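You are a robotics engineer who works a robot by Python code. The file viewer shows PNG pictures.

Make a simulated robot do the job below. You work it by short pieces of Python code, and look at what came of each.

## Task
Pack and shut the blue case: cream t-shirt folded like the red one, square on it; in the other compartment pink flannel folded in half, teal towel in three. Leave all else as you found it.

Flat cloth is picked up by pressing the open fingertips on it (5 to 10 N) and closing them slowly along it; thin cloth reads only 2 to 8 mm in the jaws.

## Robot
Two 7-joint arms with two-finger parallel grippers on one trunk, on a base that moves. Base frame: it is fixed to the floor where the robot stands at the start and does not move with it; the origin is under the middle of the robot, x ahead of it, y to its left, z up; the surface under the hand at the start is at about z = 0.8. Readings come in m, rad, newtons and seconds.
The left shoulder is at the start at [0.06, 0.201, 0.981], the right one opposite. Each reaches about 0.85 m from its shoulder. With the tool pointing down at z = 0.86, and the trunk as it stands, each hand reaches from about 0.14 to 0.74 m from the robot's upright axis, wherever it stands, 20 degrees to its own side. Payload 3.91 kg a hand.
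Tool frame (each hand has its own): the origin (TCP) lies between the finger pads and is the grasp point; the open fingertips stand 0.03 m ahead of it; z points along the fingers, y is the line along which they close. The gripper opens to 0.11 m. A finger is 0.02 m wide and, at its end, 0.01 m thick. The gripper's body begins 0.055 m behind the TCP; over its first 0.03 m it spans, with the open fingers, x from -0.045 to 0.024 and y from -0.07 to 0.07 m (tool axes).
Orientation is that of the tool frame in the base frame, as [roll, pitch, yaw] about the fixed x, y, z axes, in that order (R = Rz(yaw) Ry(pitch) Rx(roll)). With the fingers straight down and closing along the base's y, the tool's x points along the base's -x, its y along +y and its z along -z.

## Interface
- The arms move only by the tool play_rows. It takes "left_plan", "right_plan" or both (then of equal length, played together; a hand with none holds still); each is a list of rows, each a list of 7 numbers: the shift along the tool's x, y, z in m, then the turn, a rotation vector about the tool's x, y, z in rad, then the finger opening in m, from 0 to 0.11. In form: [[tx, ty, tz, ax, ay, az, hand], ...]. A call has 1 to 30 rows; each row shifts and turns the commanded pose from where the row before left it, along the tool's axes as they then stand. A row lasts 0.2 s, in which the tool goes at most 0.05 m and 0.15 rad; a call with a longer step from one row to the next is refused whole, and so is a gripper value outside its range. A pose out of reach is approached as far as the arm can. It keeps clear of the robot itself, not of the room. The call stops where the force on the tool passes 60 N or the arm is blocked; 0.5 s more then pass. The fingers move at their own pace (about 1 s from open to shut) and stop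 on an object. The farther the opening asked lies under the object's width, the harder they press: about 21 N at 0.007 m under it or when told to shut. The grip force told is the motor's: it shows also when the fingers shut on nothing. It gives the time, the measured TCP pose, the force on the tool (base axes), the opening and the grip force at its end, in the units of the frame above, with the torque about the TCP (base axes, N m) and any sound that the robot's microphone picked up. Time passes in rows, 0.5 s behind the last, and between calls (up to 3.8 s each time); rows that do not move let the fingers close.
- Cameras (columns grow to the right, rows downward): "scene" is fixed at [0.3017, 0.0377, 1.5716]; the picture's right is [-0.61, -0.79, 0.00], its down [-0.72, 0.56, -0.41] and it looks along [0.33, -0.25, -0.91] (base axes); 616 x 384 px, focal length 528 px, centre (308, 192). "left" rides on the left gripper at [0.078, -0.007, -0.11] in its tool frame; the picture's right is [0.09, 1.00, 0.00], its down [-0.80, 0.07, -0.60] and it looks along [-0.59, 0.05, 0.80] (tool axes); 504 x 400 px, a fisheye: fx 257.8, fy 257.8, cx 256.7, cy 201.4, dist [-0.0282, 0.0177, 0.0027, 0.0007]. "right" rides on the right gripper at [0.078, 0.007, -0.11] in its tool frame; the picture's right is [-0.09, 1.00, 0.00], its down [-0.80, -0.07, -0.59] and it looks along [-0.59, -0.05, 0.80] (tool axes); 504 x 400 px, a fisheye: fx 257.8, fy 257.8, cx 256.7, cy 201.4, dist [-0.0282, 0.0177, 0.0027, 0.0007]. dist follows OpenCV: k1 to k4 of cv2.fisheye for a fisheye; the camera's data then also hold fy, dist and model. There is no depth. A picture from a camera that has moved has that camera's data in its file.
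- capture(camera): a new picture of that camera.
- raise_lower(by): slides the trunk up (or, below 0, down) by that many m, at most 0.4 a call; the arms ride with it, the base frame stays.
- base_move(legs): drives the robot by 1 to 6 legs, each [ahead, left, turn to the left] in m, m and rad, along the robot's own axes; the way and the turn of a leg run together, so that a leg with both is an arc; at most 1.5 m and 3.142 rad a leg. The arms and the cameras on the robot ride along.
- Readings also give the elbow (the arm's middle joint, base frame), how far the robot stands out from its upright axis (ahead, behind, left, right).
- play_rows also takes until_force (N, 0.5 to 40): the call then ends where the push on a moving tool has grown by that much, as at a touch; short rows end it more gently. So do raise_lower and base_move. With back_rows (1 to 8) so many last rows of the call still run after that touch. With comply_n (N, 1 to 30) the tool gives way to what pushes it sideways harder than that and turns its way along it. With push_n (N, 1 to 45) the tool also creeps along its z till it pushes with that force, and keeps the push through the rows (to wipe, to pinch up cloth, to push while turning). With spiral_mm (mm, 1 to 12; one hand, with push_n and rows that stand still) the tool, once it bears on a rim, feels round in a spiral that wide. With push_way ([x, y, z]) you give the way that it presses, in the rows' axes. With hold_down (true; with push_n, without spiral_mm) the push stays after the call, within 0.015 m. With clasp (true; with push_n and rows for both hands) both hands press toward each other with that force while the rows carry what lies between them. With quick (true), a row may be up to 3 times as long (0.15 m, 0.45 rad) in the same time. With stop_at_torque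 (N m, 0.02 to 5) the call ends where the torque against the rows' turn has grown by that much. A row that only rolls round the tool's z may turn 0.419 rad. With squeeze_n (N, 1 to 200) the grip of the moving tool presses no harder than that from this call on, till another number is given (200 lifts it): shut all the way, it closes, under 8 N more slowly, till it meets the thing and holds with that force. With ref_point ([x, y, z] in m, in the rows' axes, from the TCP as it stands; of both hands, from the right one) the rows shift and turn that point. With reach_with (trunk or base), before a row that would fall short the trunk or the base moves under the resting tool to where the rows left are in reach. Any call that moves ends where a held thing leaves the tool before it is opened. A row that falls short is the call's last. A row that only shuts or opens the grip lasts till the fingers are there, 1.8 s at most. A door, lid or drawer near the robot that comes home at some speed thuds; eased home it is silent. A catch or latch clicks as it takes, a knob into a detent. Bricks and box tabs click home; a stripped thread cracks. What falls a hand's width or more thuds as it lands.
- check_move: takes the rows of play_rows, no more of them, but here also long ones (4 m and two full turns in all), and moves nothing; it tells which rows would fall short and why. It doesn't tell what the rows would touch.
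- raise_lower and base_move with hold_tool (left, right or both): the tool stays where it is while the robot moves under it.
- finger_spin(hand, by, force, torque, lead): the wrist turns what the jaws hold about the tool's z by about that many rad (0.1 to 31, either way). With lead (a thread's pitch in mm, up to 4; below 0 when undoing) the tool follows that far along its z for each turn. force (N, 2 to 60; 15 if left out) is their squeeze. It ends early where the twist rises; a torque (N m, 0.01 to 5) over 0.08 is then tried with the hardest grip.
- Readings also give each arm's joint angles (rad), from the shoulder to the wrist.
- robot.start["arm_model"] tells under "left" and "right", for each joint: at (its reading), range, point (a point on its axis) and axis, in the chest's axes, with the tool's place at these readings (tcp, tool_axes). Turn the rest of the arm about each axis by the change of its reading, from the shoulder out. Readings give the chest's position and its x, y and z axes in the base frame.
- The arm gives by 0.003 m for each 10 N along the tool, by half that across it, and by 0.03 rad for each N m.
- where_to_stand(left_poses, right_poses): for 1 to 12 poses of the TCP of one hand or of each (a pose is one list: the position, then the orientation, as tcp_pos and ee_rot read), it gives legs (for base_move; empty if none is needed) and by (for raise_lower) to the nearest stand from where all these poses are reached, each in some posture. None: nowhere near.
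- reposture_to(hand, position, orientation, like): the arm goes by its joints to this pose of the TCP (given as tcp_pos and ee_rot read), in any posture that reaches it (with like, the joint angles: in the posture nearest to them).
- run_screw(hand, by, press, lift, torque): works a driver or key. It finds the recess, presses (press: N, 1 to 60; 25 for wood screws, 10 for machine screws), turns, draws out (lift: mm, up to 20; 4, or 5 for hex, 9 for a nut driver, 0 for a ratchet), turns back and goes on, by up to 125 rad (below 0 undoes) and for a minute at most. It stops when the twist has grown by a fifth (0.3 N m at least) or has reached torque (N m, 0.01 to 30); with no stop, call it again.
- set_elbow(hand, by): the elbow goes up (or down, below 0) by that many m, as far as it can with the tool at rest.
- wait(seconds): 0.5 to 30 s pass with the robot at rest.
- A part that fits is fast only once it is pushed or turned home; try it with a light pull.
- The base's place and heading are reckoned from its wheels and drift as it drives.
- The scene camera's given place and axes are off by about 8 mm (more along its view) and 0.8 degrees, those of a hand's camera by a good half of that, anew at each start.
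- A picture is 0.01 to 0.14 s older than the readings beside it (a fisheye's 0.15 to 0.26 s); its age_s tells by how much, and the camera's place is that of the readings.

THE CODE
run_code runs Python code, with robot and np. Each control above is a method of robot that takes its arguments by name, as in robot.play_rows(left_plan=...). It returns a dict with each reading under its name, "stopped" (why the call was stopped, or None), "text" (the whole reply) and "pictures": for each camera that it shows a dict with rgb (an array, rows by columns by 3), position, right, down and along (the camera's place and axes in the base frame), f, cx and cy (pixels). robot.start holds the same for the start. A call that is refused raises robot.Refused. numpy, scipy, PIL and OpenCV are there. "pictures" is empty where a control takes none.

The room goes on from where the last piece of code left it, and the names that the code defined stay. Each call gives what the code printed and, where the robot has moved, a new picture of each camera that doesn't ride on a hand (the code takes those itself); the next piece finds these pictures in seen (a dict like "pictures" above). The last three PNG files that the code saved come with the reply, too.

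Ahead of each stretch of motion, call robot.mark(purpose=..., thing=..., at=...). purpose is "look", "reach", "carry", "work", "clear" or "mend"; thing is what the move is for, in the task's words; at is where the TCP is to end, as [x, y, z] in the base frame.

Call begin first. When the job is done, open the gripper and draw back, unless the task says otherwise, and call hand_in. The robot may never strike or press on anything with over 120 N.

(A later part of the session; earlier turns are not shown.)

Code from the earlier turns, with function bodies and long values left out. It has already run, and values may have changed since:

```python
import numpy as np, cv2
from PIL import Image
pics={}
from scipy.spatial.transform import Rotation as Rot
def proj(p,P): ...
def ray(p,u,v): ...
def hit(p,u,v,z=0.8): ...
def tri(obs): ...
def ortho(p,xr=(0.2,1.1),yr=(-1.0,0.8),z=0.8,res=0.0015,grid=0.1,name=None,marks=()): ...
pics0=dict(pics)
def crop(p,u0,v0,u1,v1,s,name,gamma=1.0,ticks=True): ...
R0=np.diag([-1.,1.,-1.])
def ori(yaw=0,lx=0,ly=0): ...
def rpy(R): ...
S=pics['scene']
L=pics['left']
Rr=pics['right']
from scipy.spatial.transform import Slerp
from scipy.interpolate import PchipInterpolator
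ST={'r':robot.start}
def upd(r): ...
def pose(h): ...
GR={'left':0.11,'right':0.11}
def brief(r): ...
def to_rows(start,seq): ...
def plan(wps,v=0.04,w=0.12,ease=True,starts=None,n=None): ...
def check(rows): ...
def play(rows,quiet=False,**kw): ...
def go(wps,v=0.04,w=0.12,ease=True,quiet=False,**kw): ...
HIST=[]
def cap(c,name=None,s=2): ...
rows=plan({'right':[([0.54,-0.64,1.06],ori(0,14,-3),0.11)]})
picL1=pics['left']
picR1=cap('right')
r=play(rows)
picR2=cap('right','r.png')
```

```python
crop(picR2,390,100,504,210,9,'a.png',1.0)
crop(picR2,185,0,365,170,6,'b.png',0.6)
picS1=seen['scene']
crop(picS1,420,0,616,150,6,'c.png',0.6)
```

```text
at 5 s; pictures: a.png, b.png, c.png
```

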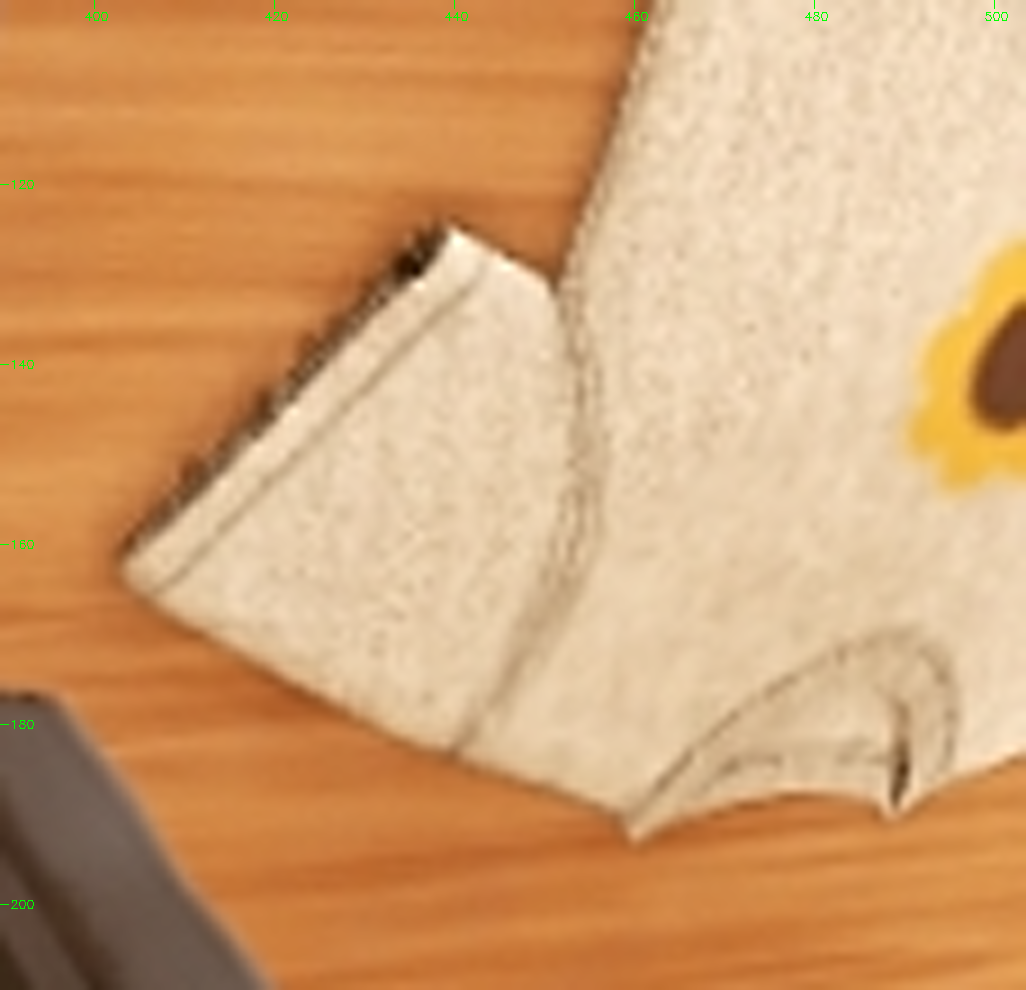

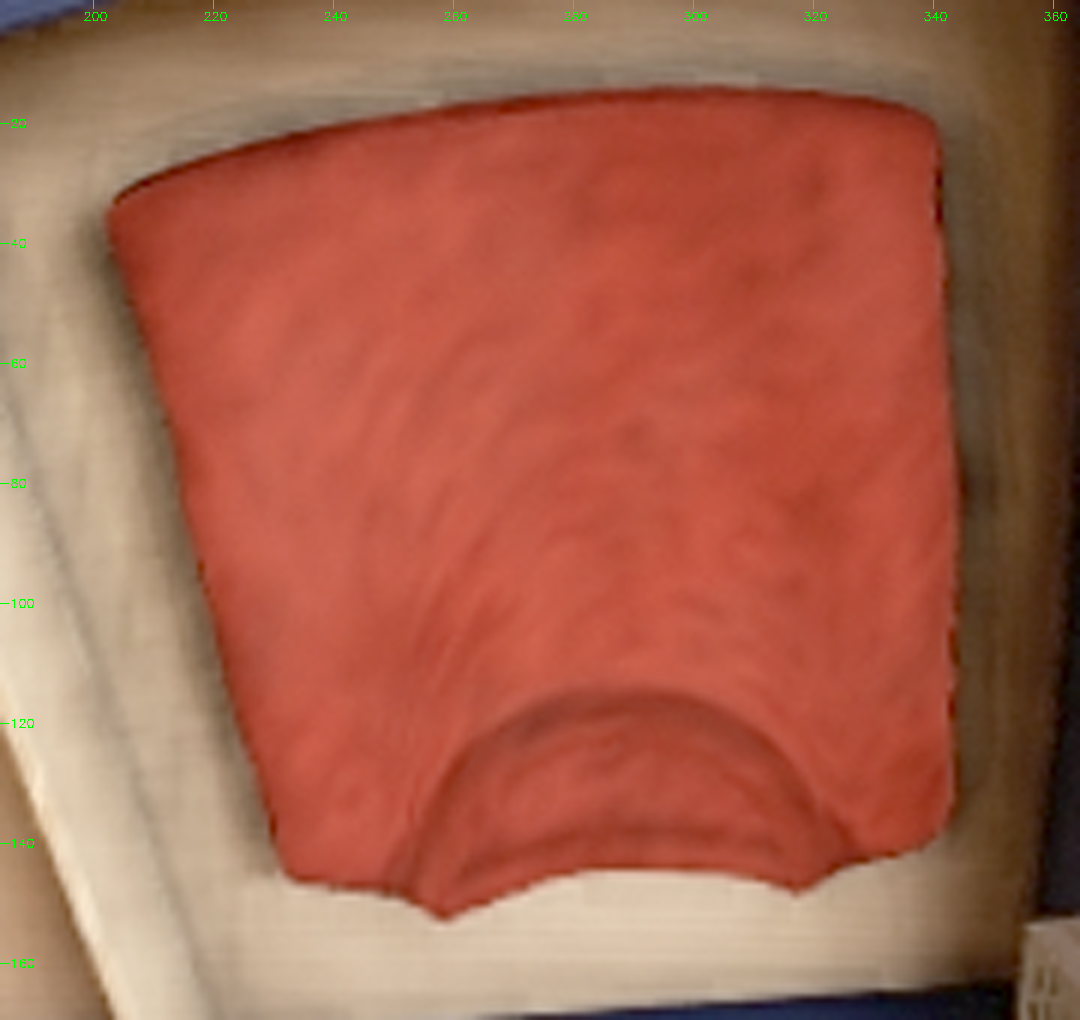

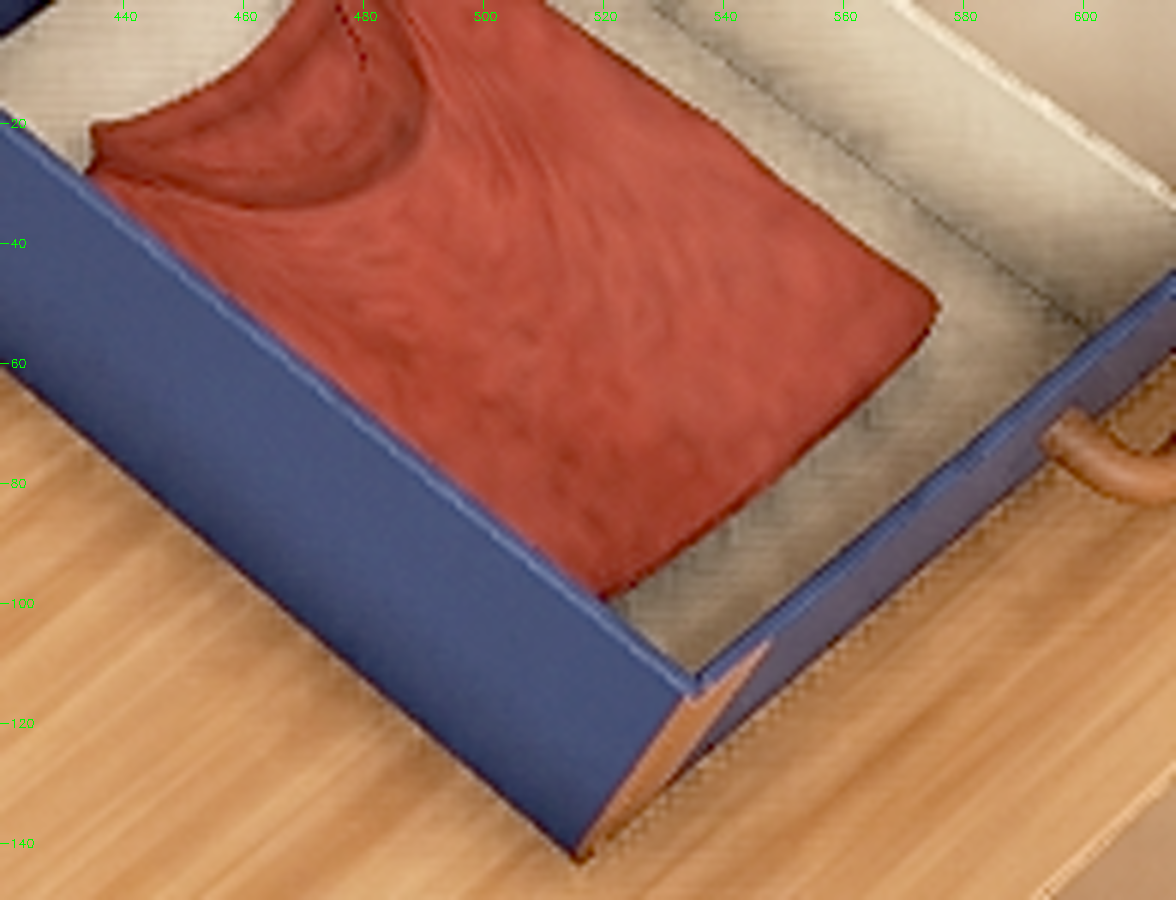

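```python
def patch(p,c,z=0.8,half=0.025,res=0.0005):
    a=np.arange(half,-half-1e-9,-res); X,Y=np.meshgrid(c[0]+a,c[1]+a,indexing='ij')
    uv=proj(p,np.stack([X,Y,np.full_like(X,z)],-1)).astype(np.float32)
    return cv2.remap(p['rgb'],uv[...,0],uv[...,1],cv2.INTER_CUBIC),uv
def feat(im):
    f=im.astype(np.float32)+5
    return cv2.GaussianBlur(np.log(f[...,2]/f[...,0]),(0,0),2)
def match(pa,pb,c,z=0.8,half=0.02,srch=0.025,res=0.0005):
    A,_=patch(pa,c,z,half,res); B,uv=patch(pb,c,z,half+srch,res)
    m=cv2.matchTemplate(feat(B),feat(A),cv2.TM_CCOEFF_NORMED); _,s,_,loc=cv2.minMaxLoc(m)
    q=np.array([c[0]+srch-loc[1]*res,c[1]+srch-loc[0]*res,z])
    return q,s
S0=pics0['scene']; L0=pics0['left']; Rr0=pics0['right']
F={'hemR':(S0,446,219),'hemL':(S0,284,363.5),'pitR':(S0,336,111),'cuffR':(S0,357.5,105),'tipR':(S0,347,56),'flower':(S0,254.5,162),'colR':(S0,219,79),'colL':(S0,166,113),
   'cuffL':(picS1,98,233),'pinkFR':(picS1,96,335)}
views={'L0':L0,'R0':Rr0,'L1':picL1,'R1':picR1,'R2':picR2}
OBS=[];tiles=[]
for k,(p,u,v) in F.items():
    c=hit(p,u,v,0.79); row=[patch(p,c,0.79,0.035,0.0007)[0]]; s_=k+' '+str(c.round(3))
    for n,pv in views.items():
        q,s=match(p,pv,c,0.79,half=0.035 if k=='flower' else 0.02)
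        row.append(patch(pv,q,0.79,0.035,0.0007)[0]); s_+=' | %s %.2f %s'%(n,s,((q-c)[:2]*1000).round(0))
        OBS.append((k,n,proj(pv,q),s))
    print(s_); tiles.append(np.vstack(row))
Image.fromarray(np.hstack(tiles)).save('a.png')
Image.fromarray(picR1['rgb']).resize((1008,800)).save('b.png')
```

```text
hemR [ 0.411 -0.325  0.79 ] | L0 0.38 [-24.  18.] | R0 0.92 [5. 9.] | L1 0.00 [25. 25.] | R1 0.93 [ 0. 19.] | R2 1.00 [ -3. -23.]
hemL [0.392 0.01  0.79 ] | L0 0.60 [-8. 22.] | R0 0.99 [ 3. 19.] | L1 0.00 [25. 25.] | R1 0.79 [-2. 25.] | R2 0.00 [25. 25.]
pitR [ 0.676 -0.315  0.79 ] | L0 0.98 [-3.  9.] | R0 0.73 [ 0. 12.] | L1 0.99 [-6. 13.] | R1 0.99 [ 5. 20.] | R2 0.83 [-0. 25.]
cuffR [ 0.662 -0.352  0.79 ] | L0 0.93 [-3.  7.] | R0 0.56 [ 7. 25.] | L1 0.96 [-6. 12.] | R1 0.95 [ 5. 21.] | R2 0.58 [17. 24.]
tipR [ 0.756 -0.406  0.79 ] | L0 0.97 [-2.  8.] | R0 0.30 [25. 23.] | L1 0.98 [-5. 14.] | R1 0.55 [-17.  25.] | R2 0.67 [ 6. 25.]
flower [ 0.681 -0.144  0.79 ] | L0 0.26 [-3.  6.] | R0 0.22 [10. 18.] | L1 0.93 [-7. 12.] | R1 0.28 [-13.   7.] | R2 0.10 [-14. -18.]
colR [ 0.858 -0.191  0.79 ] | L0 0.85 [  8. -25.] | R0 0.12 [  5. -20.] | L1 0.25 [-12.  25.] | R1 0.29 [-25.  12.] | R2 0.87 [-17. -25.]
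colL [ 0.855 -0.077  0.79 ] | L0 0.75 [ 14. -25.] | R0 0.74 [-25.  11.] | L1 -0.10 [-25.  25.] | R1 -0.04 [-25.  12.] | R2 0.82 [  0. -25.]
cuffL [0.729 0.124 0.79 ] | L0 0.82 [-8.  5.] | R0 0.43 [ 25. -25.] | L1 0.65 [-25.   2.] | R1 0.67 [-15.  25.] | R2 0.00 [25. 25.]
pinkFR [0.591 0.202 0.79 ] | L0 0.93 [-7.  6.] | R0 0.48 [-14. -13.] | L1 0.96 [-11.  12.] | R1 1.00 [22.  4.] | R2 0.00 [25. 25.]
at 5 s; pictures: a.png, b.png
```

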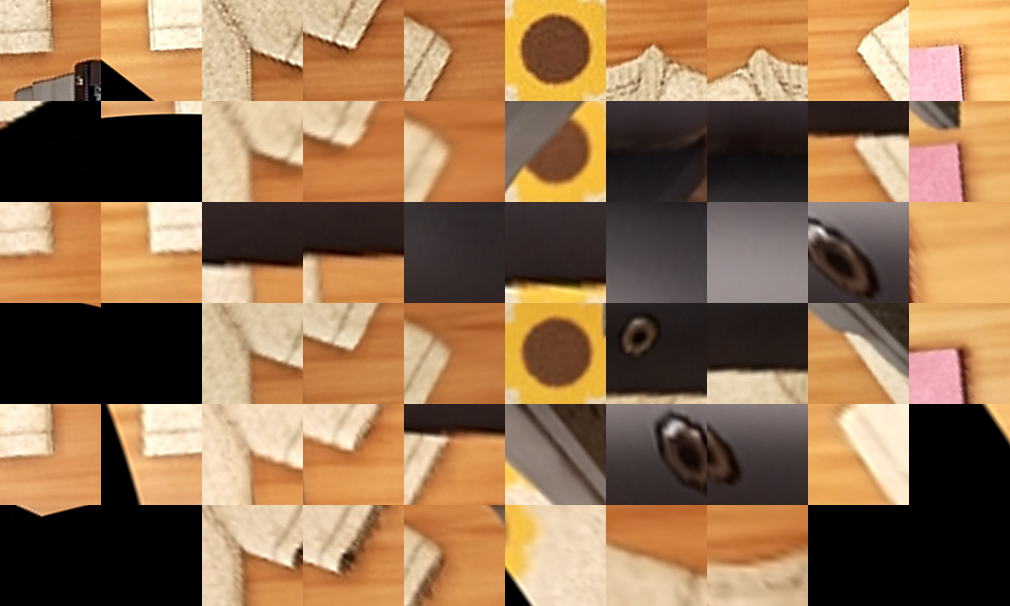

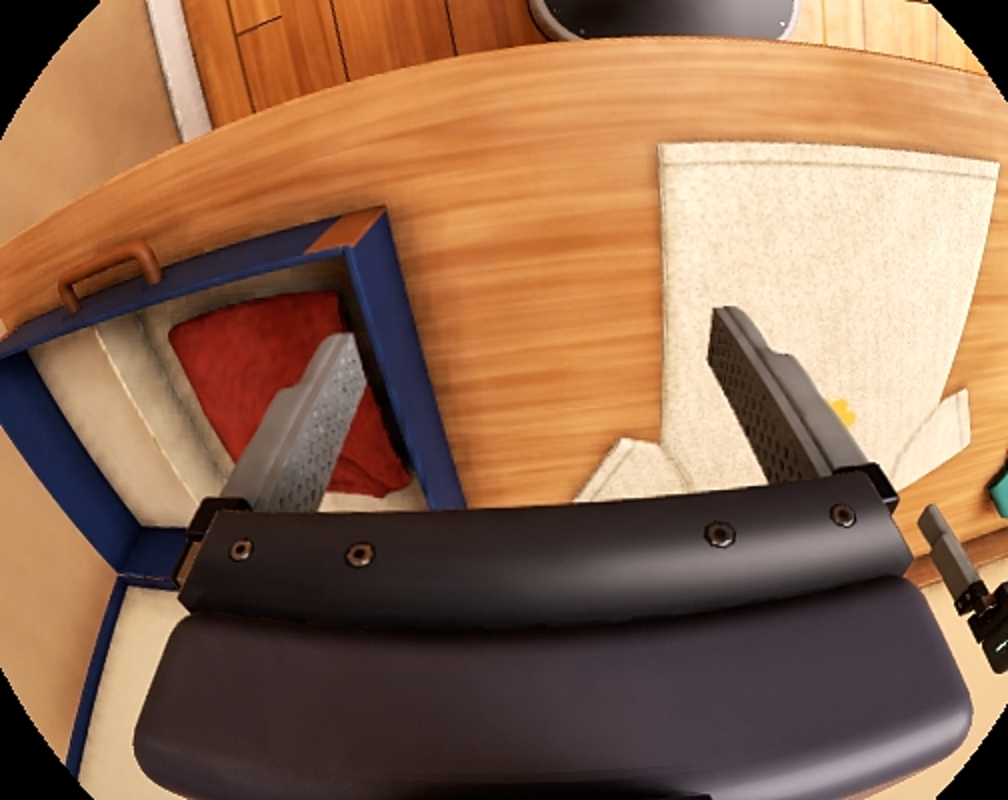

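```python
def tip_pts(pos,R,w,zt=0.03):
    return [pos+R@np.array([x,s*w/2,zt]) for s in(-1,1) for x in(-0.01,0.01)]
tiles=[]
for h,p in (('left',L0),('right',Rr0)):
    pos=np.array(robot.start[h+'_tcp_pos']);R=Rot.from_euler('xyz',robot.start[h+'_ee_rot']).as_matrix()
    uv=proj(p,np.array(tip_pts(pos,R,0.11))); print(h,uv.round(1))
    im=cv2.resize(p['rgb'],None,fx=8,fy=8,interpolation=cv2.INTER_CUBIC)
    for u,v in uv: cv2.circle(im,(int((u+0.5)*8),int((v+0.5)*8)),4,(0,255,0),-1)
    tiles.append(np.hstack([im[135*8:200*8,140*8:200*8],im[135*8:200*8,330*8:390*8]]))
Image.fromarray(np.vstack(tiles)).save('a.png')
```

```text
left [[170.9 176.2]
 [168.3 148.9]
 [334.9 188.2]
 [342.3 162.4]]
right [[177.  188.6]
 [169.4 162.6]
 [341.6 176.3]
 [344.1 148.8]]
at 5 s; pictures: a.png
```

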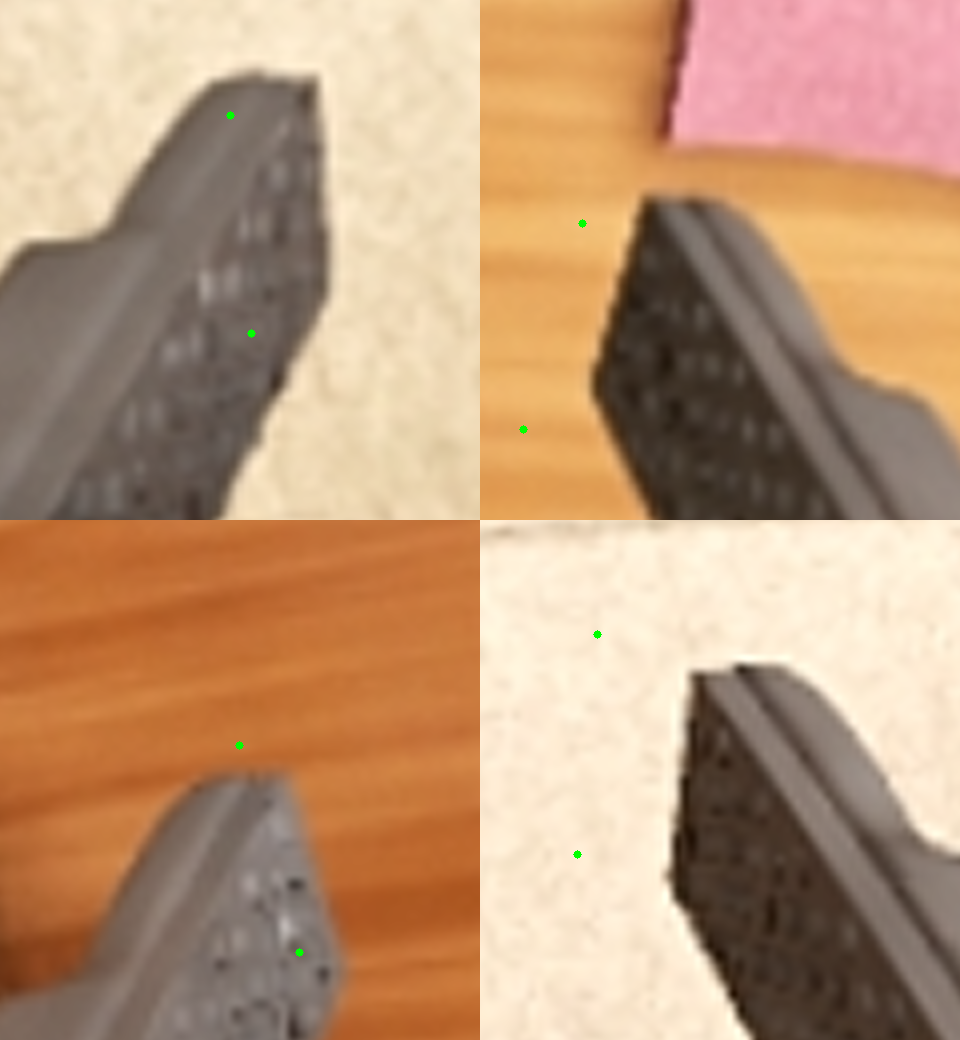

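```python
from scipy.optimize import least_squares
def corr(p,d):
    """d: 3 shift (camera axes), 3 rotvec (camera axes)"""
    A=np.stack([p['right'],p['down'],p['along']],1); U,_,Vt=np.linalg.svd(A); A=U@Vt
    q=dict(p); q['position']=p['position']+A@d[:3]; B=A@Rot.from_rotvec(d[3:6]).as_matrix()
    q['right'],q['down'],q['along']=B.T; return q
def odo(p,o,c=np.array([0.085,-0.139,0])):
    Rz=Rot.from_euler('z',o[2]).as_matrix(); q=dict(p)
    q['position']=Rz@(p['position']-c)+c+np.array([o[0],o[1],0])
    for k in('right','down','along'): q[k]=Rz@p[k]
    return q
good={('hemR','R0'),('hemR','R1'),('hemL','R0'),('pitR','L0'),('pitR','L1'),('pitR','R1'),('cuffR','L0'),('cuffR','L1'),('cuffR','R1'),('tipR','L0'),('tipR','L1'),('flower','L1'),('pinkFR','L0'),('pinkFR','L1')}
ob=[(k,n,uv,0.6) for k,n,uv,s in OBS if (k,n) in good]+[(k,'S',np.array([u,v]),0.5) for k,(p,u,v) in F.items() if k!='cuffL']
man=[('pitR','R2',451,131),('cuffR','R2',440,125),('tipR','R2',403,162.5),('colR','R2',460,192),('colL','R2',488.5,190),('hemL','R1',499,81),
('cNLt','S',535.3,114.3),('cNLt','R0',102.5,198),('cNLt','R1',172.5,124),('cNLb','S',515.5,142.5),('cNLb','R0',124,168),('cNLb','R1',192.5,103),
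('rNR','S',575,50),('rNR','R0',55.5,210),('rNR','R1',84,165),('rNR','R2',202,34.5),('rcolL','S',434.7,20),('rcolL','R2',317,147.5),
('cFLb','S',385,30),('cFLb','L0',11,209),('cFLb','L1',32.3,179),('cFRt','R0',47,299),('cFRt','R1',58,287),('cFRt','R2',118,214),
('cFRi','R0',56,279.5),('cFRi','R1',68,263),('cFRi','R2',130.5,183)]
ob+=[(k,n,np.array([u,v]),1.2) for k,n,u,v in man]
names=sorted({o[0] for o in ob}); flat=['hemR','hemL','pitR','cuffR','tipR','flower','colR','colL','pinkFR']
tipobs={'L0':np.array([[180.5,171.4],[179.0,144.1],[343.5,183.0],[349.9,159.1]]),'R0':np.array([[182.6,191.4],[175.8,166.4],[353.3,180.8],[356.1,153.6]])}
allv=dict(views,S=S0)
def cams(x):
    out={}
    for n,p in allv.items():
        q=corr(p,{'S':x[0:6],'L':x[6:12],'R':x[12:18]}[n[0]])
        if n in('L0','R0'): q=odo(q,x[18:21])
        out[n]=q
    return out
def resid(x):
    C=cams(x); X=dict(zip(names,x[22:].reshape(-1,3))); r=[]
    for k,n,uv,s in ob: r+=list((proj(C[n],X[k])-uv)/s)
    for k in flat: r.append((X[k][2]-x[21])/0.001)
    r.append((X['cNLb'][2]-x[21]+0.004)/0.002); r.append((X['cFLb'][2]-x[21]+0.004)/0.002)
    for n,h,d in(('L0','left',x[6:12]),('R0','right',x[12:18])):
        pos=np.array(robot.start[h+'_tcp_pos']);R=Rot.from_euler('xyz',robot.start[h+'_ee_rot']).as_matrix()
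        r+=list(((proj(corr(allv[n],d),np.array(tip_pts(pos,R,0.11)))-tipobs[n])/1.5).ravel())
    r+=list(x[0:6]/np.array([.006,.006,.012,.012,.012,.012])); r+=list(x[6:18]/np.tile([.004,.004,.005,.008,.008,.008],2)); r+=list(x[18:21]/np.array([.004,.004,.004]))
    return np.array(r)
X0=[tri([(allv[n],*uv) for kk,n,uv,s in ob if kk==k])[0] for k in names]
sol=least_squares(resid,np.r_[np.zeros(21),0.79,np.ravel(X0)],loss='soft_l1')
x=sol.x; print(sol.cost,len(sol.fun)); print(x[:22].round(4))
sd=np.sqrt(np.diag(np.linalg.inv(sol.jac.T@sol.jac))); print(sd[:22].round(4))
PT=dict(zip(names,x[22:].reshape(-1,3)))
for k in names: print(k,PT[k].round(4))
print(np.round(sol.fun[:2*len(ob)].reshape(-1,2),1).tolist())
CAL={'scene':x[0:6],'left':x[6:12],'right':x[12:18]}
```

```text
10.630094028776083 148
[ 2.000e-03 -3.000e-04  4.600e-03 -4.900e-03 -3.900e-03 -9.400e-03
 -5.600e-03  3.200e-03 -1.600e-03  8.000e-04 -3.500e-03 -1.000e-04
 -5.600e-03 -3.800e-03  4.500e-03 -6.100e-03 -1.400e-03 -5.600e-03
 -1.100e-03  2.600e-03  5.000e-04  8.002e-01]
[0.0044 0.0042 0.0027 0.0049 0.005  0.0032 0.0009 0.0012 0.0013 0.0064
 0.0039 0.0033 0.0009 0.001  0.0013 0.0049 0.0043 0.0028 0.0009 0.0013
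 0.0018 0.0021]
cFLb [ 0.7556 -0.4886  0.7959]
cFRi [ 0.7674 -0.9406  0.8116]
cFRt [ 0.7857 -0.9556  0.8788]
cNLb [ 0.4401 -0.506   0.7967]
cNLt [ 0.4413 -0.5078  0.8803]
colL [ 0.8412 -0.0704  0.8002]
colR [ 0.8454 -0.1813  0.8003]
cuffR [ 0.655  -0.341   0.8009]
flower [ 0.6726 -0.1369  0.8002]
hemL [0.3883 0.0109 0.8002]
hemR [ 0.4095 -0.3177  0.8001]
pinkFR [0.5814 0.2006 0.8002]
pitR [ 0.6689 -0.3046  0.7994]
rNR [ 0.5058 -0.7205  0.8099]
rcolL [ 0.7091 -0.569   0.8087]
tipR [ 0.7478 -0.3926  0.8006]
[[0.1, -0.1], [0.1, 0.3], [-0.3, 0.1], [-0.8, -0.2], [-0.0, 0.1], [0.4, 0.5], [0.2, 0.4], [0.4, -0.0], [-0.3, 0.3], [0.2, 0.0], [0.1, 0.1], [-0.0, -0.4], [0.2, -0.2], [-0.0, 0.1], [0.3, -0.1], [0.1, 0.2], [-0.0, -0.0], [0.2, 0.3], [0.0, -0.0], [-0.2, -0.3], [0.0, 0.0], [0.0, 0.0], [0.0, -0.1], [0.3, -0.1], [-0.4, -1.0], [-0.4, -1.1], [-0.1, 0.1], [0.2, 0.3], [0.5, 0.3], [-0.1, 0.0], [-0.2, -0.0], [0.0, 0.0], [-0.2, 0.0], [1.1, -0.0], [-0.9, -0.1], [-0.2, 0.1], [0.6, -0.1], [-0.5, 0.8], [-0.1, -0.6], [0.0, 0.0], [-0.0, 0.0], [-0.6, -0.2], [-0.5, -0.0], [-0.1, -0.3], [-0.2, 0.2], [0.3, -0.2], [-0.1, -0.0], [-0.6, -0.1], [0.7, 0.3], [-0.1, -0.1]]
at 5 s; pictures: none, as the robot has not moved
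```

```python
def cap(c,name=None,s=2):
    p=corr(robot.capture(camera=c)['pictures'][c],CAL[c]); pics[c]=p; HIST.append((c,p))
    if name:
        im=Image.fromarray(p['rgb']); im.resize((im.width*s,im.height*s),Image.LANCZOS).save(name)
    return p
C=cams(x); C['S1']=corr(picS1,CAL['scene'])
a=ortho(C['S'],xr=(0.33,0.9),yr=(-0.45,0.2),res=0.0006,grid=0.05)
b=ortho(C['S1'],xr=(0.33,0.9),yr=(-0.45,0.2),res=0.0006,grid=0.05)
a[:,:260]=b[:,:260]
Image.fromarray(a).save('a.png')
ortho(C['R2'],xr=(0.42,0.8),yr=(-0.98,-0.45),z=0.81,res=0.0005,grid=0.05,name='b.png')
ortho(C['L1'],xr=(0.45,1.0),yr=(0.0,0.6),z=0.80,res=0.0006,grid=0.05,name='c.png');
```

```text
at 5 s; pictures: a.png, b.png, c.png
```

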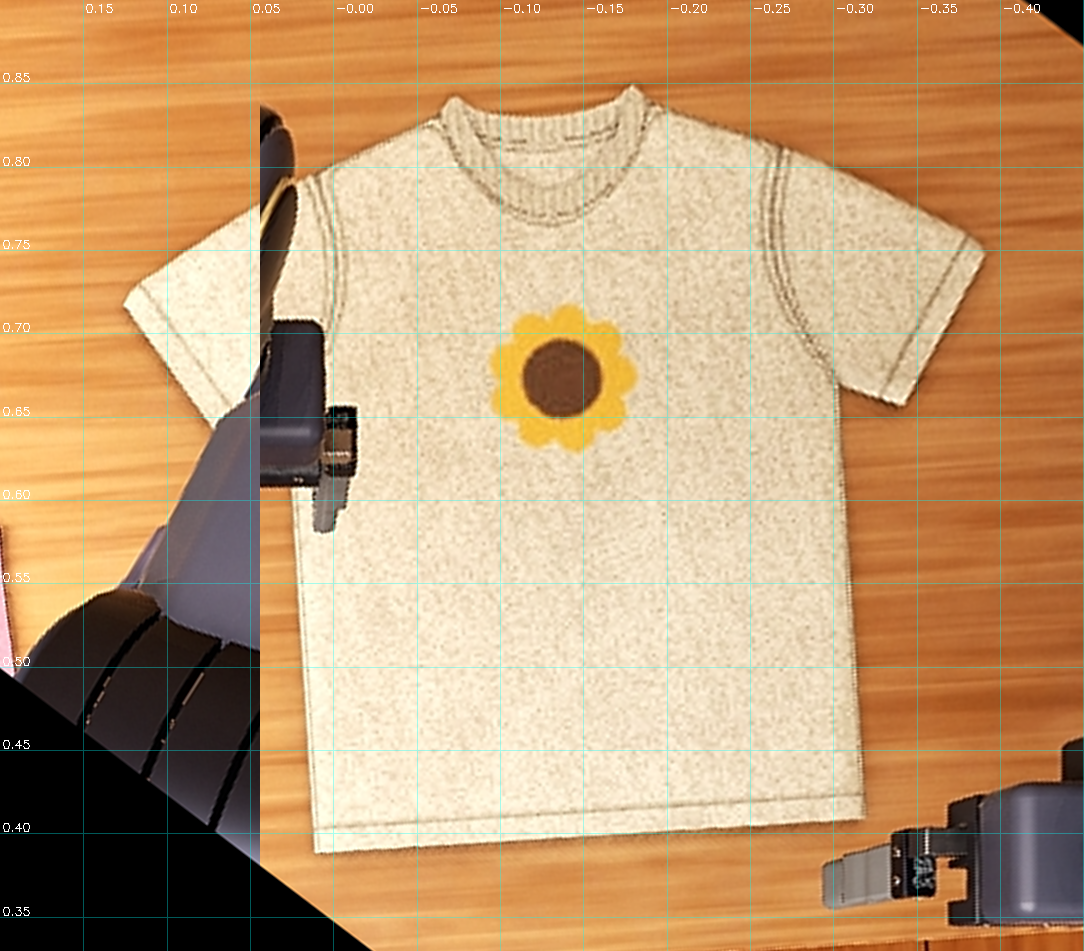

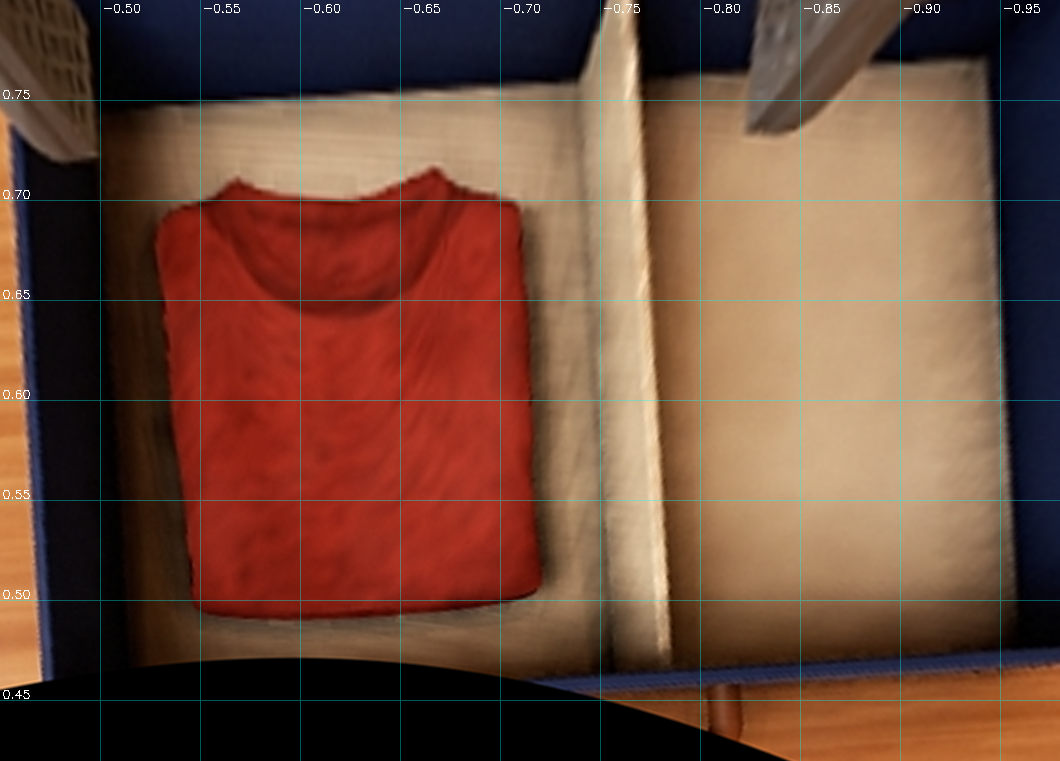

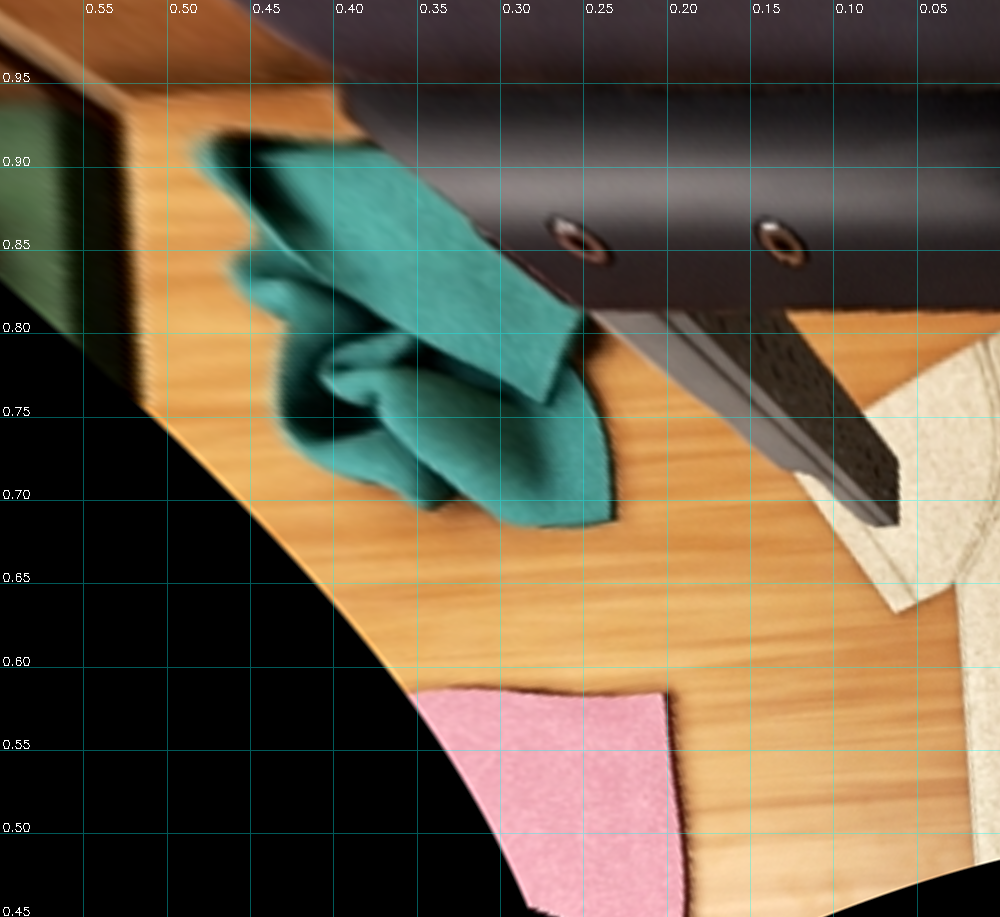

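```python
TZ=0.80
th=np.radians(3.6); U=np.array([np.cos(th),np.sin(th),0]); V=np.array([-np.sin(th),np.cos(th),0]); O=np.array([0.399,-0.1534,TZ]); Z=np.array([0,0,1.])
def oriy(yaw,lean=0,roll=0):
    """yaw about z; then fingers lean along the yawed +x by lean (about the closing axis); roll: toward the yawed +y"""
    return Rot.from_euler('z',yaw,degrees=True).as_matrix()@ori(0,lean,roll)
def tcp_for(c,R):
    """TCP so that the lowest fingertip edge is at c"""
    s=-np.sign(R[2,0])*min(1,abs(R[2,0])/0.1)
    return np.asarray(c,float)-0.03*R[:,2]-0.01*s*R[:,0]
def chk(wps):
    rows={h:to_rows(pose(h),w) for h,w in wps.items()}
    r=robot.check_move(**{h+'_plan':v for h,v in rows.items()}); print(r['text'][:1200]); return r
def zpath(side,dy,dx,rot,leanL=30,leanR=0):
    cN=O+0.016*U+side*0.088*V; cF=O+0.402*U+side*0.088*V
    Lw=[];Rw=[]
    def add(cn,cf,yaw):
        RL=oriy(yaw,leanL);RN=oriy(yaw,leanR)
        Lw.append((tcp_for(cf,RL),RL,0.05));Rw.append((tcp_for(cn,RN),RN,0.05))
    add(cN+0.06*Z,cF+0.06*Z,3.6); add(cN,cF,3.6)
    a=th+np.radians(rot); u=np.array([np.cos(a),np.sin(a),0]); v=np.array([-np.sin(a),np.cos(a),0]); n=cN+np.array([dx,dy,0])
    for s,z in [(0,0.35),(0.09,0.24),(0.18,0.15),(0.09,0.10),(0.02,0.01)]:
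        c=n-side*s*v+z*Z; add(c,c+0.386*u,3.6+rot)
    return {'left':Lw,'right':Rw}
for args in [(-1,0,-0.03,0),(-1,-0.04,0.0,20),(1,-0.06,-0.03,0),(1,-0.1,-0.03,15)]:
    print(args); chk(zpath(*args))
```

```text
(-1, 0, -0.03, 0)
left hand would fall short: row 3, 4 (row 3: joint 4 at its end (1 is at the shoulder); short by 0.132 m and 0.0 rad; another posture of the arm reaches the last pose; with reach_with the robot looks for a place from which the rows are in reach)
(-1, -0.04, 0.0, 20)
left hand would fall short: row 3 (row 3: joint 4 at its end (1 is at the shoulder); short by 0.101 m and 0.105 rad; another posture of the arm reaches the last pose; with reach_with the robot looks for a place from which the rows are in reach)
(1, -0.06, -0.03, 0)
left hand would fall short: row 3, 5 (row 3: the arm would meet the other arm; short by 0.021 m and 0.0 rad; another posture of the arm reaches the last pose; with reach_with the robot looks for a place from which the rows are in reach)
(1, -0.1, -0.03, 15)
left hand would fall short: row 5 (row 5: joint 4 at its end (1 is at the shoulder); short by 0.028 m and 0.0 rad; another posture of the arm reaches the last pose; with reach_with the robot looks for a place from which the rows are in reach)
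at 5 s; pictures: scene
```

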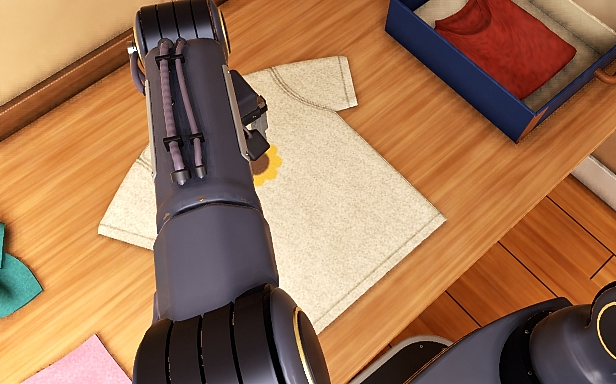

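```python
def to_rows(start,seq,g0=None):
    p,R=start; rows=[]; gl=g0; gend=seq[-1][2]
    for i,(q,Q,g) in enumerate(seq):
        if gl is None or abs(g-gl)>=0.004:
            gl=gend if abs(g-gend)<0.004 else g
        rows.append([*(R.T@(q-p)),*Rot.from_matrix(R.T@Q).as_rotvec(),float(np.clip(gl,0,0.11))]); p,R=q,Q
    return [[float(v) for v in r] for r in rows]
def plan(wps,v=0.04,w=0.12,ease=True,starts=None,n=None):
    hs=list(wps); P={};RR={};G={}
    for h in hs:
        p0,R0_=starts[h] if starts else pose(h)
        P[h]=[p0];RR[h]=[R0_];G[h]=[GR[h]]
        for (p,R,g) in wps[h]:
            P[h].append(P[h][-1] if p is None else np.array(p,float)); RR[h].append(RR[h][-1] if R is None else R); G[h].append(G[h][-1] if g is None else g)
    m=len(P[hs[0]]); T=[0]
    for i in range(m-1):
        T.append(T[-1]+max(0.3,max(max(np.linalg.norm(P[h][i+1]-P[h][i])/v,Rot.from_matrix(RR[h][i].T@RR[h][i+1]).magnitude()/w) for h in hs)))
    T=np.array(T); N=n or max(2,int(np.ceil(T[-1]*(1.15 if ease else 1))))
    while True:
        s=np.arange(1,N+1)/N
        if ease:
            a=min(0.3,2.0/N); s=np.where(s<a,s*s/(2*a),np.where(s>1-a,(1-a)-(1-s)**2/(2*a),s-a/2))/(1-a)
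        t=np.clip(s*T[-1],0,T[-1]); out={}; ok=True
        for h in hs:
            pp=PchipInterpolator(T,np.array(P[h]))(t); rr=Slerp(T,Rot.from_matrix(np.array(RR[h])))(t).as_matrix(); gg=np.interp(t,T,G[h])
            rows=to_rows((P[h][0],RR[h][0]),list(zip(pp,rr,gg)),GR[h]); out[h]=rows; A=np.array(rows)
            if np.linalg.norm(A[:,:3],axis=1).max()>0.0495 or np.linalg.norm(A[:,3:6],axis=1).max()>0.148: ok=False
        if ok: return out
        N+=1
cN=O+0.016*U-0.088*V; cF=O+0.402*U-0.088*V
RL=oriy(3.6,30); RN=oriy(3.6,0)
pN=tcp_for(cN,RN); pF=tcp_for(cF,RL); print(pN,pF)
rows=plan({'right':[([0.46,-0.40,0.98],oriy(2,5),0.08),(pN+0.03*Z,RN,0.05)],'left':[([0.73,-0.16,0.93],oriy(2,18),0.08),(pF+0.03*Z,RL,0.05)]})
check(rows)
robot.mark(purpose='reach',thing='cream t-shirt',at=pN.tolist())
r=play(rows)
def show(h,name,marks=(),s=2):
    p=cap(h); im=cv2.resize(p['rgb'],None,fx=s,fy=s,interpolation=cv2.INTER_CUBIC)
    for m in marks:
        u,v=proj(p,m); cv2.circle(im,(int((u+.5)*s),int((v+.5)*s)),4,(0,255,0),-1)
    Image.fromarray(im).save(name); return p
show('right','r.png',[cN,cN+0.025*V,cN-0.025*V,PT['hemR']]); show('left','l.png',[cF,cF+0.025*V,cF-0.025*V,PT['colR']]);
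```

```text
[ 0.42049399 -0.2402217   0.83      ] [ 0.79940507 -0.21638264  0.83098076]
check(14 rows): every row is in reach
t 8.5 stopped None base [0.0853, -0.1392, 0.003] chestz 0.9809
  left [ 0.7989 -0.2153  0.864 ] z [ 0.5   0.03 -0.86] y [-0.06  1.   -0.  ] F [1.1, -0.3, 0.1] w 0.0501 gf 0.1 q [-0.57  1.36 -0.29  0.6  -0.36  0.92  0.7 ]
  right [ 0.4227 -0.2425  0.8579] z [ 0.   -0.01 -1.  ] y [-0.06  1.   -0.01] F [0.5, -0.1, 0.1] w 0.0499 gf 0.0 q [-0.26  0.42  0.19  2.18 -0.58  0.8   0.84]
  > left joints allow a turn about the tool's z of: [3.84, -2.443]
  > right joints allow a turn about the tool's z of: [3.665, -4.363]
at 8 s; pictures: scene, r.png, l.png
```

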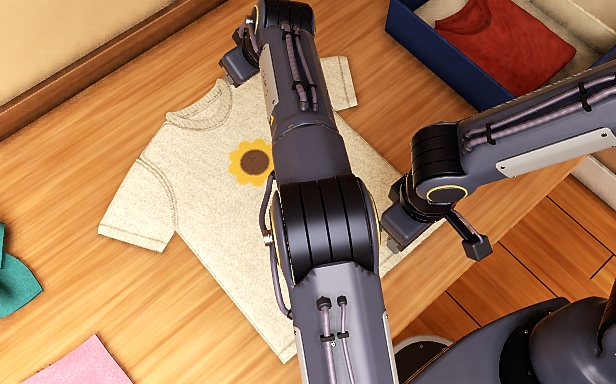

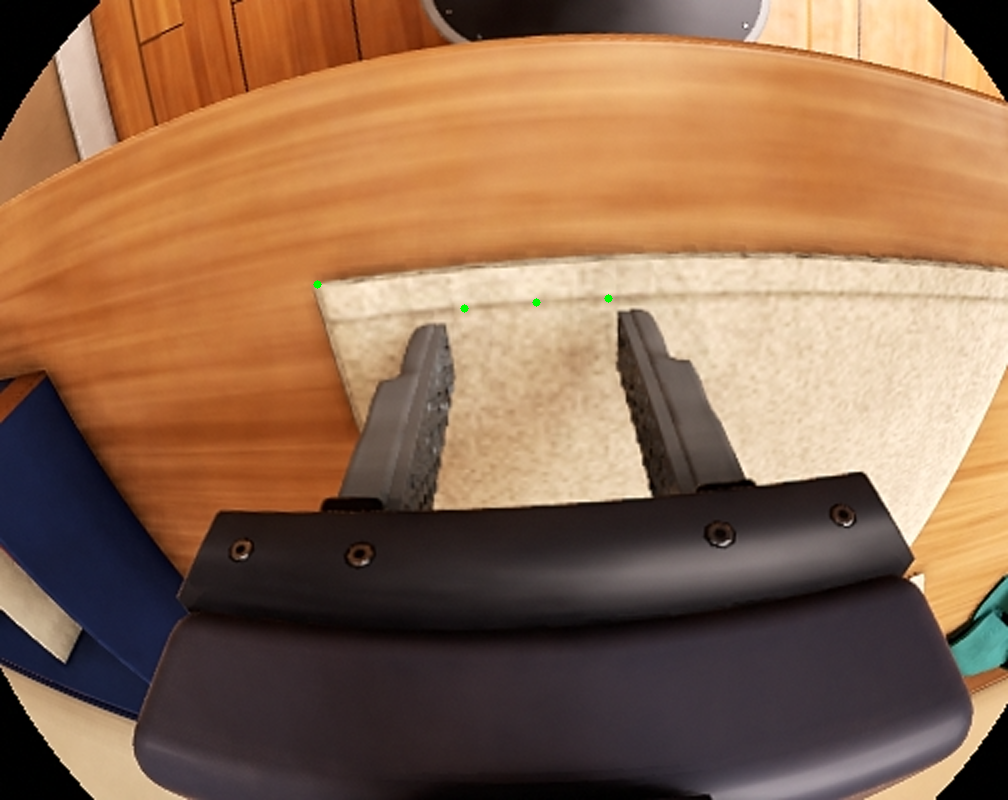

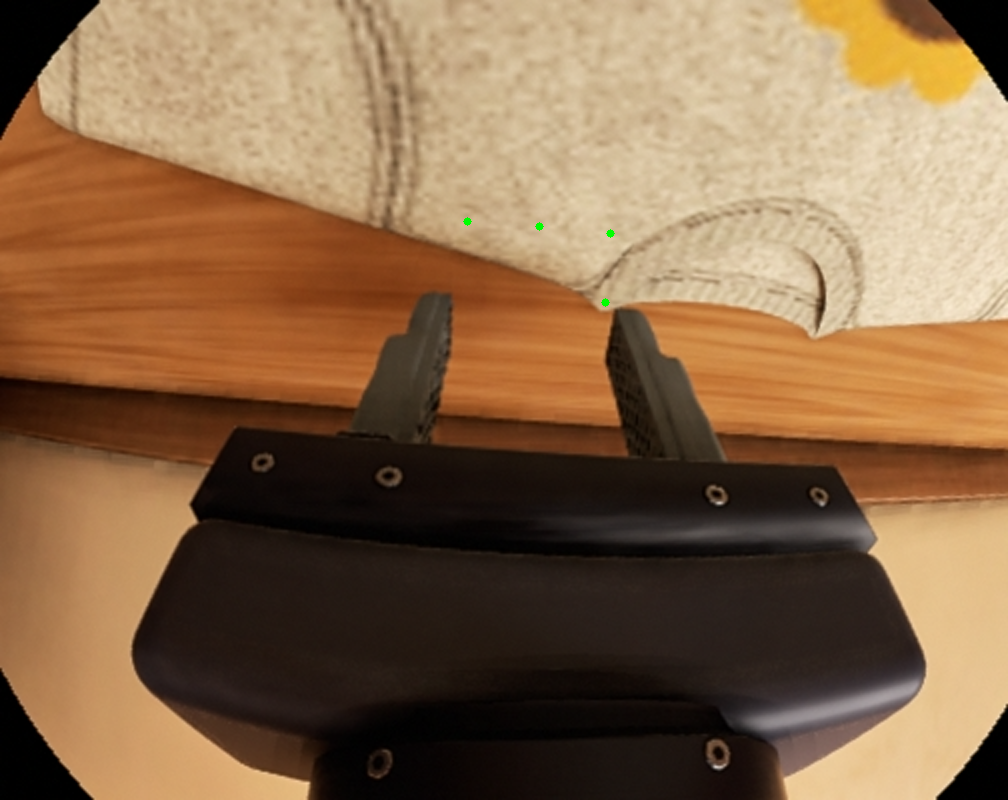

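```python
robot.mark(purpose='reach',thing='cream t-shirt',at=pN.tolist())
r=upd(robot.wait(seconds=0.5)) if False else ST['r']
r=go({'right':[(pN-0.008*Z,RN,0.05)]},v=0.006,ease=False,until_force=3)
def pinch_rows(g0,step=0.005,pre=2,post=3,gend=0.0):
    gs=[g0]*pre+list(np.arange(g0-step,gend+0.0029,-step))+[gend]*post
    return [[0,0,0,0,0,0,float(g)] for g in gs]
r=play({'right':pinch_rows(0.05)},push_n=7)
show('right','r.png');
```

```text
t 10.3 stopped stopped in row 7 (right hand): the force on the tool changed by as much as was asked; the commanded pose now lies on the row's line, as far along as the tool got base [0.0853, -0.1392, 0.003] chestz 0.9808
  left [ 0.7989 -0.2151  0.8638] z [ 0.5   0.03 -0.87] y [-0.06  1.   -0.  ] F [-0.6, -0.3, -0.4] w 0.0501 gf 0.1 q [-0.57  1.36 -0.29  0.6  -0.36  0.92  0.69]
  right [ 0.4193 -0.2384  0.8328] z [ 0. -0. -1.] y [-0.07  1.   -0.  ] F [-0.2, -0.9, 1.8] w 0.0496 gf 0.1 q [-0.26  0.48  0.16  2.21 -0.63  0.71  0.88]
  > right joints allow a turn about the tool's z of: [3.665, -4.363]
  > stopped in row 7 (right hand): the force on the tool changed by as much as was asked; the commanded pose now lies on the row's line, as far along as the tool got
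t 17.1 stopped None base [0.0854, -0.1392, 0.003] chestz 0.9809
  left [ 0.7988 -0.2151  0.864 ] z [ 0.5   0.03 -0.87] y [-0.06  1.   -0.  ] F [0.2, -0.1, 0.5] w 0.0501 gf 0.1 q [-0.57  1.36 -0.29  0.6  -0.36  0.92  0.69]
  right [ 0.421  -0.2393  0.8328] z [-0.    0.01 -1.  ] y [-0.07  1.    0.01] F [0.8, 0.9, 8.2] w 0.0034 gf 20.7 q [-0.26  0.48  0.16  2.21 -0.63  0.7   0.87]
  > left_mean force: [0.04, 0.04, -0.07]
  > right_mean force: [-0.28, -0.58, 6.86]
  > right joints allow a turn about the tool's z of: [3.665, -4.363]
at 17 s; pictures: scene, r.png
```

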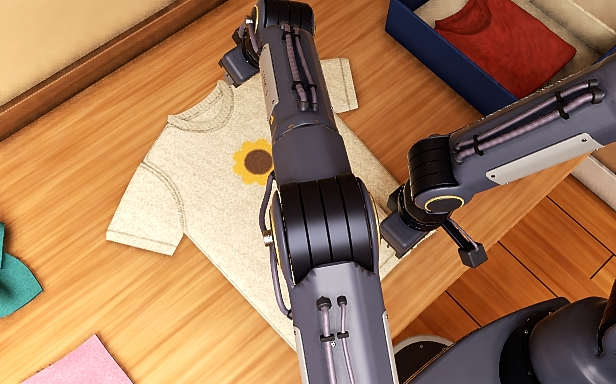

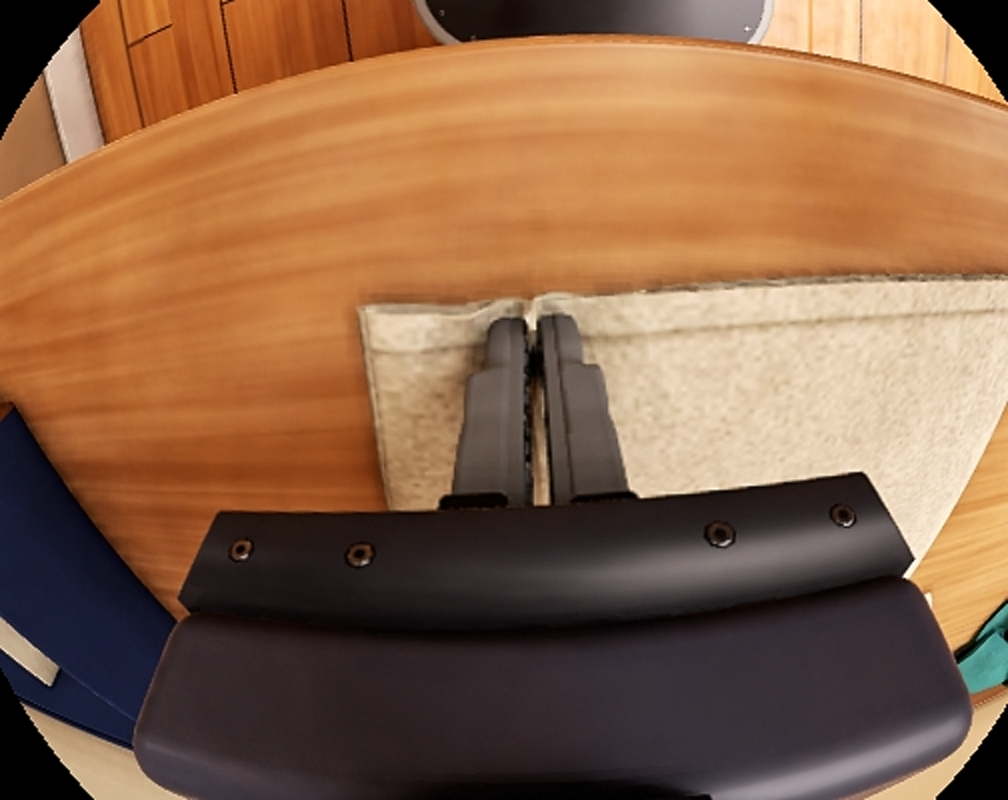

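```python
crop(pics['right'],165,125,345,215,6,'a.png')
p=show('left','l.png',[cF,cF+0.025*V,cF-0.025*V,PT['colR']])
ortho(p,xr=(0.68,0.9),yr=(-0.42,-0.02),z=0.803,res=0.0004,grid=0.02,name='b.png',marks=[cF]);
```

```text
at 17 s; pictures: a.png, l.png, b.png
```

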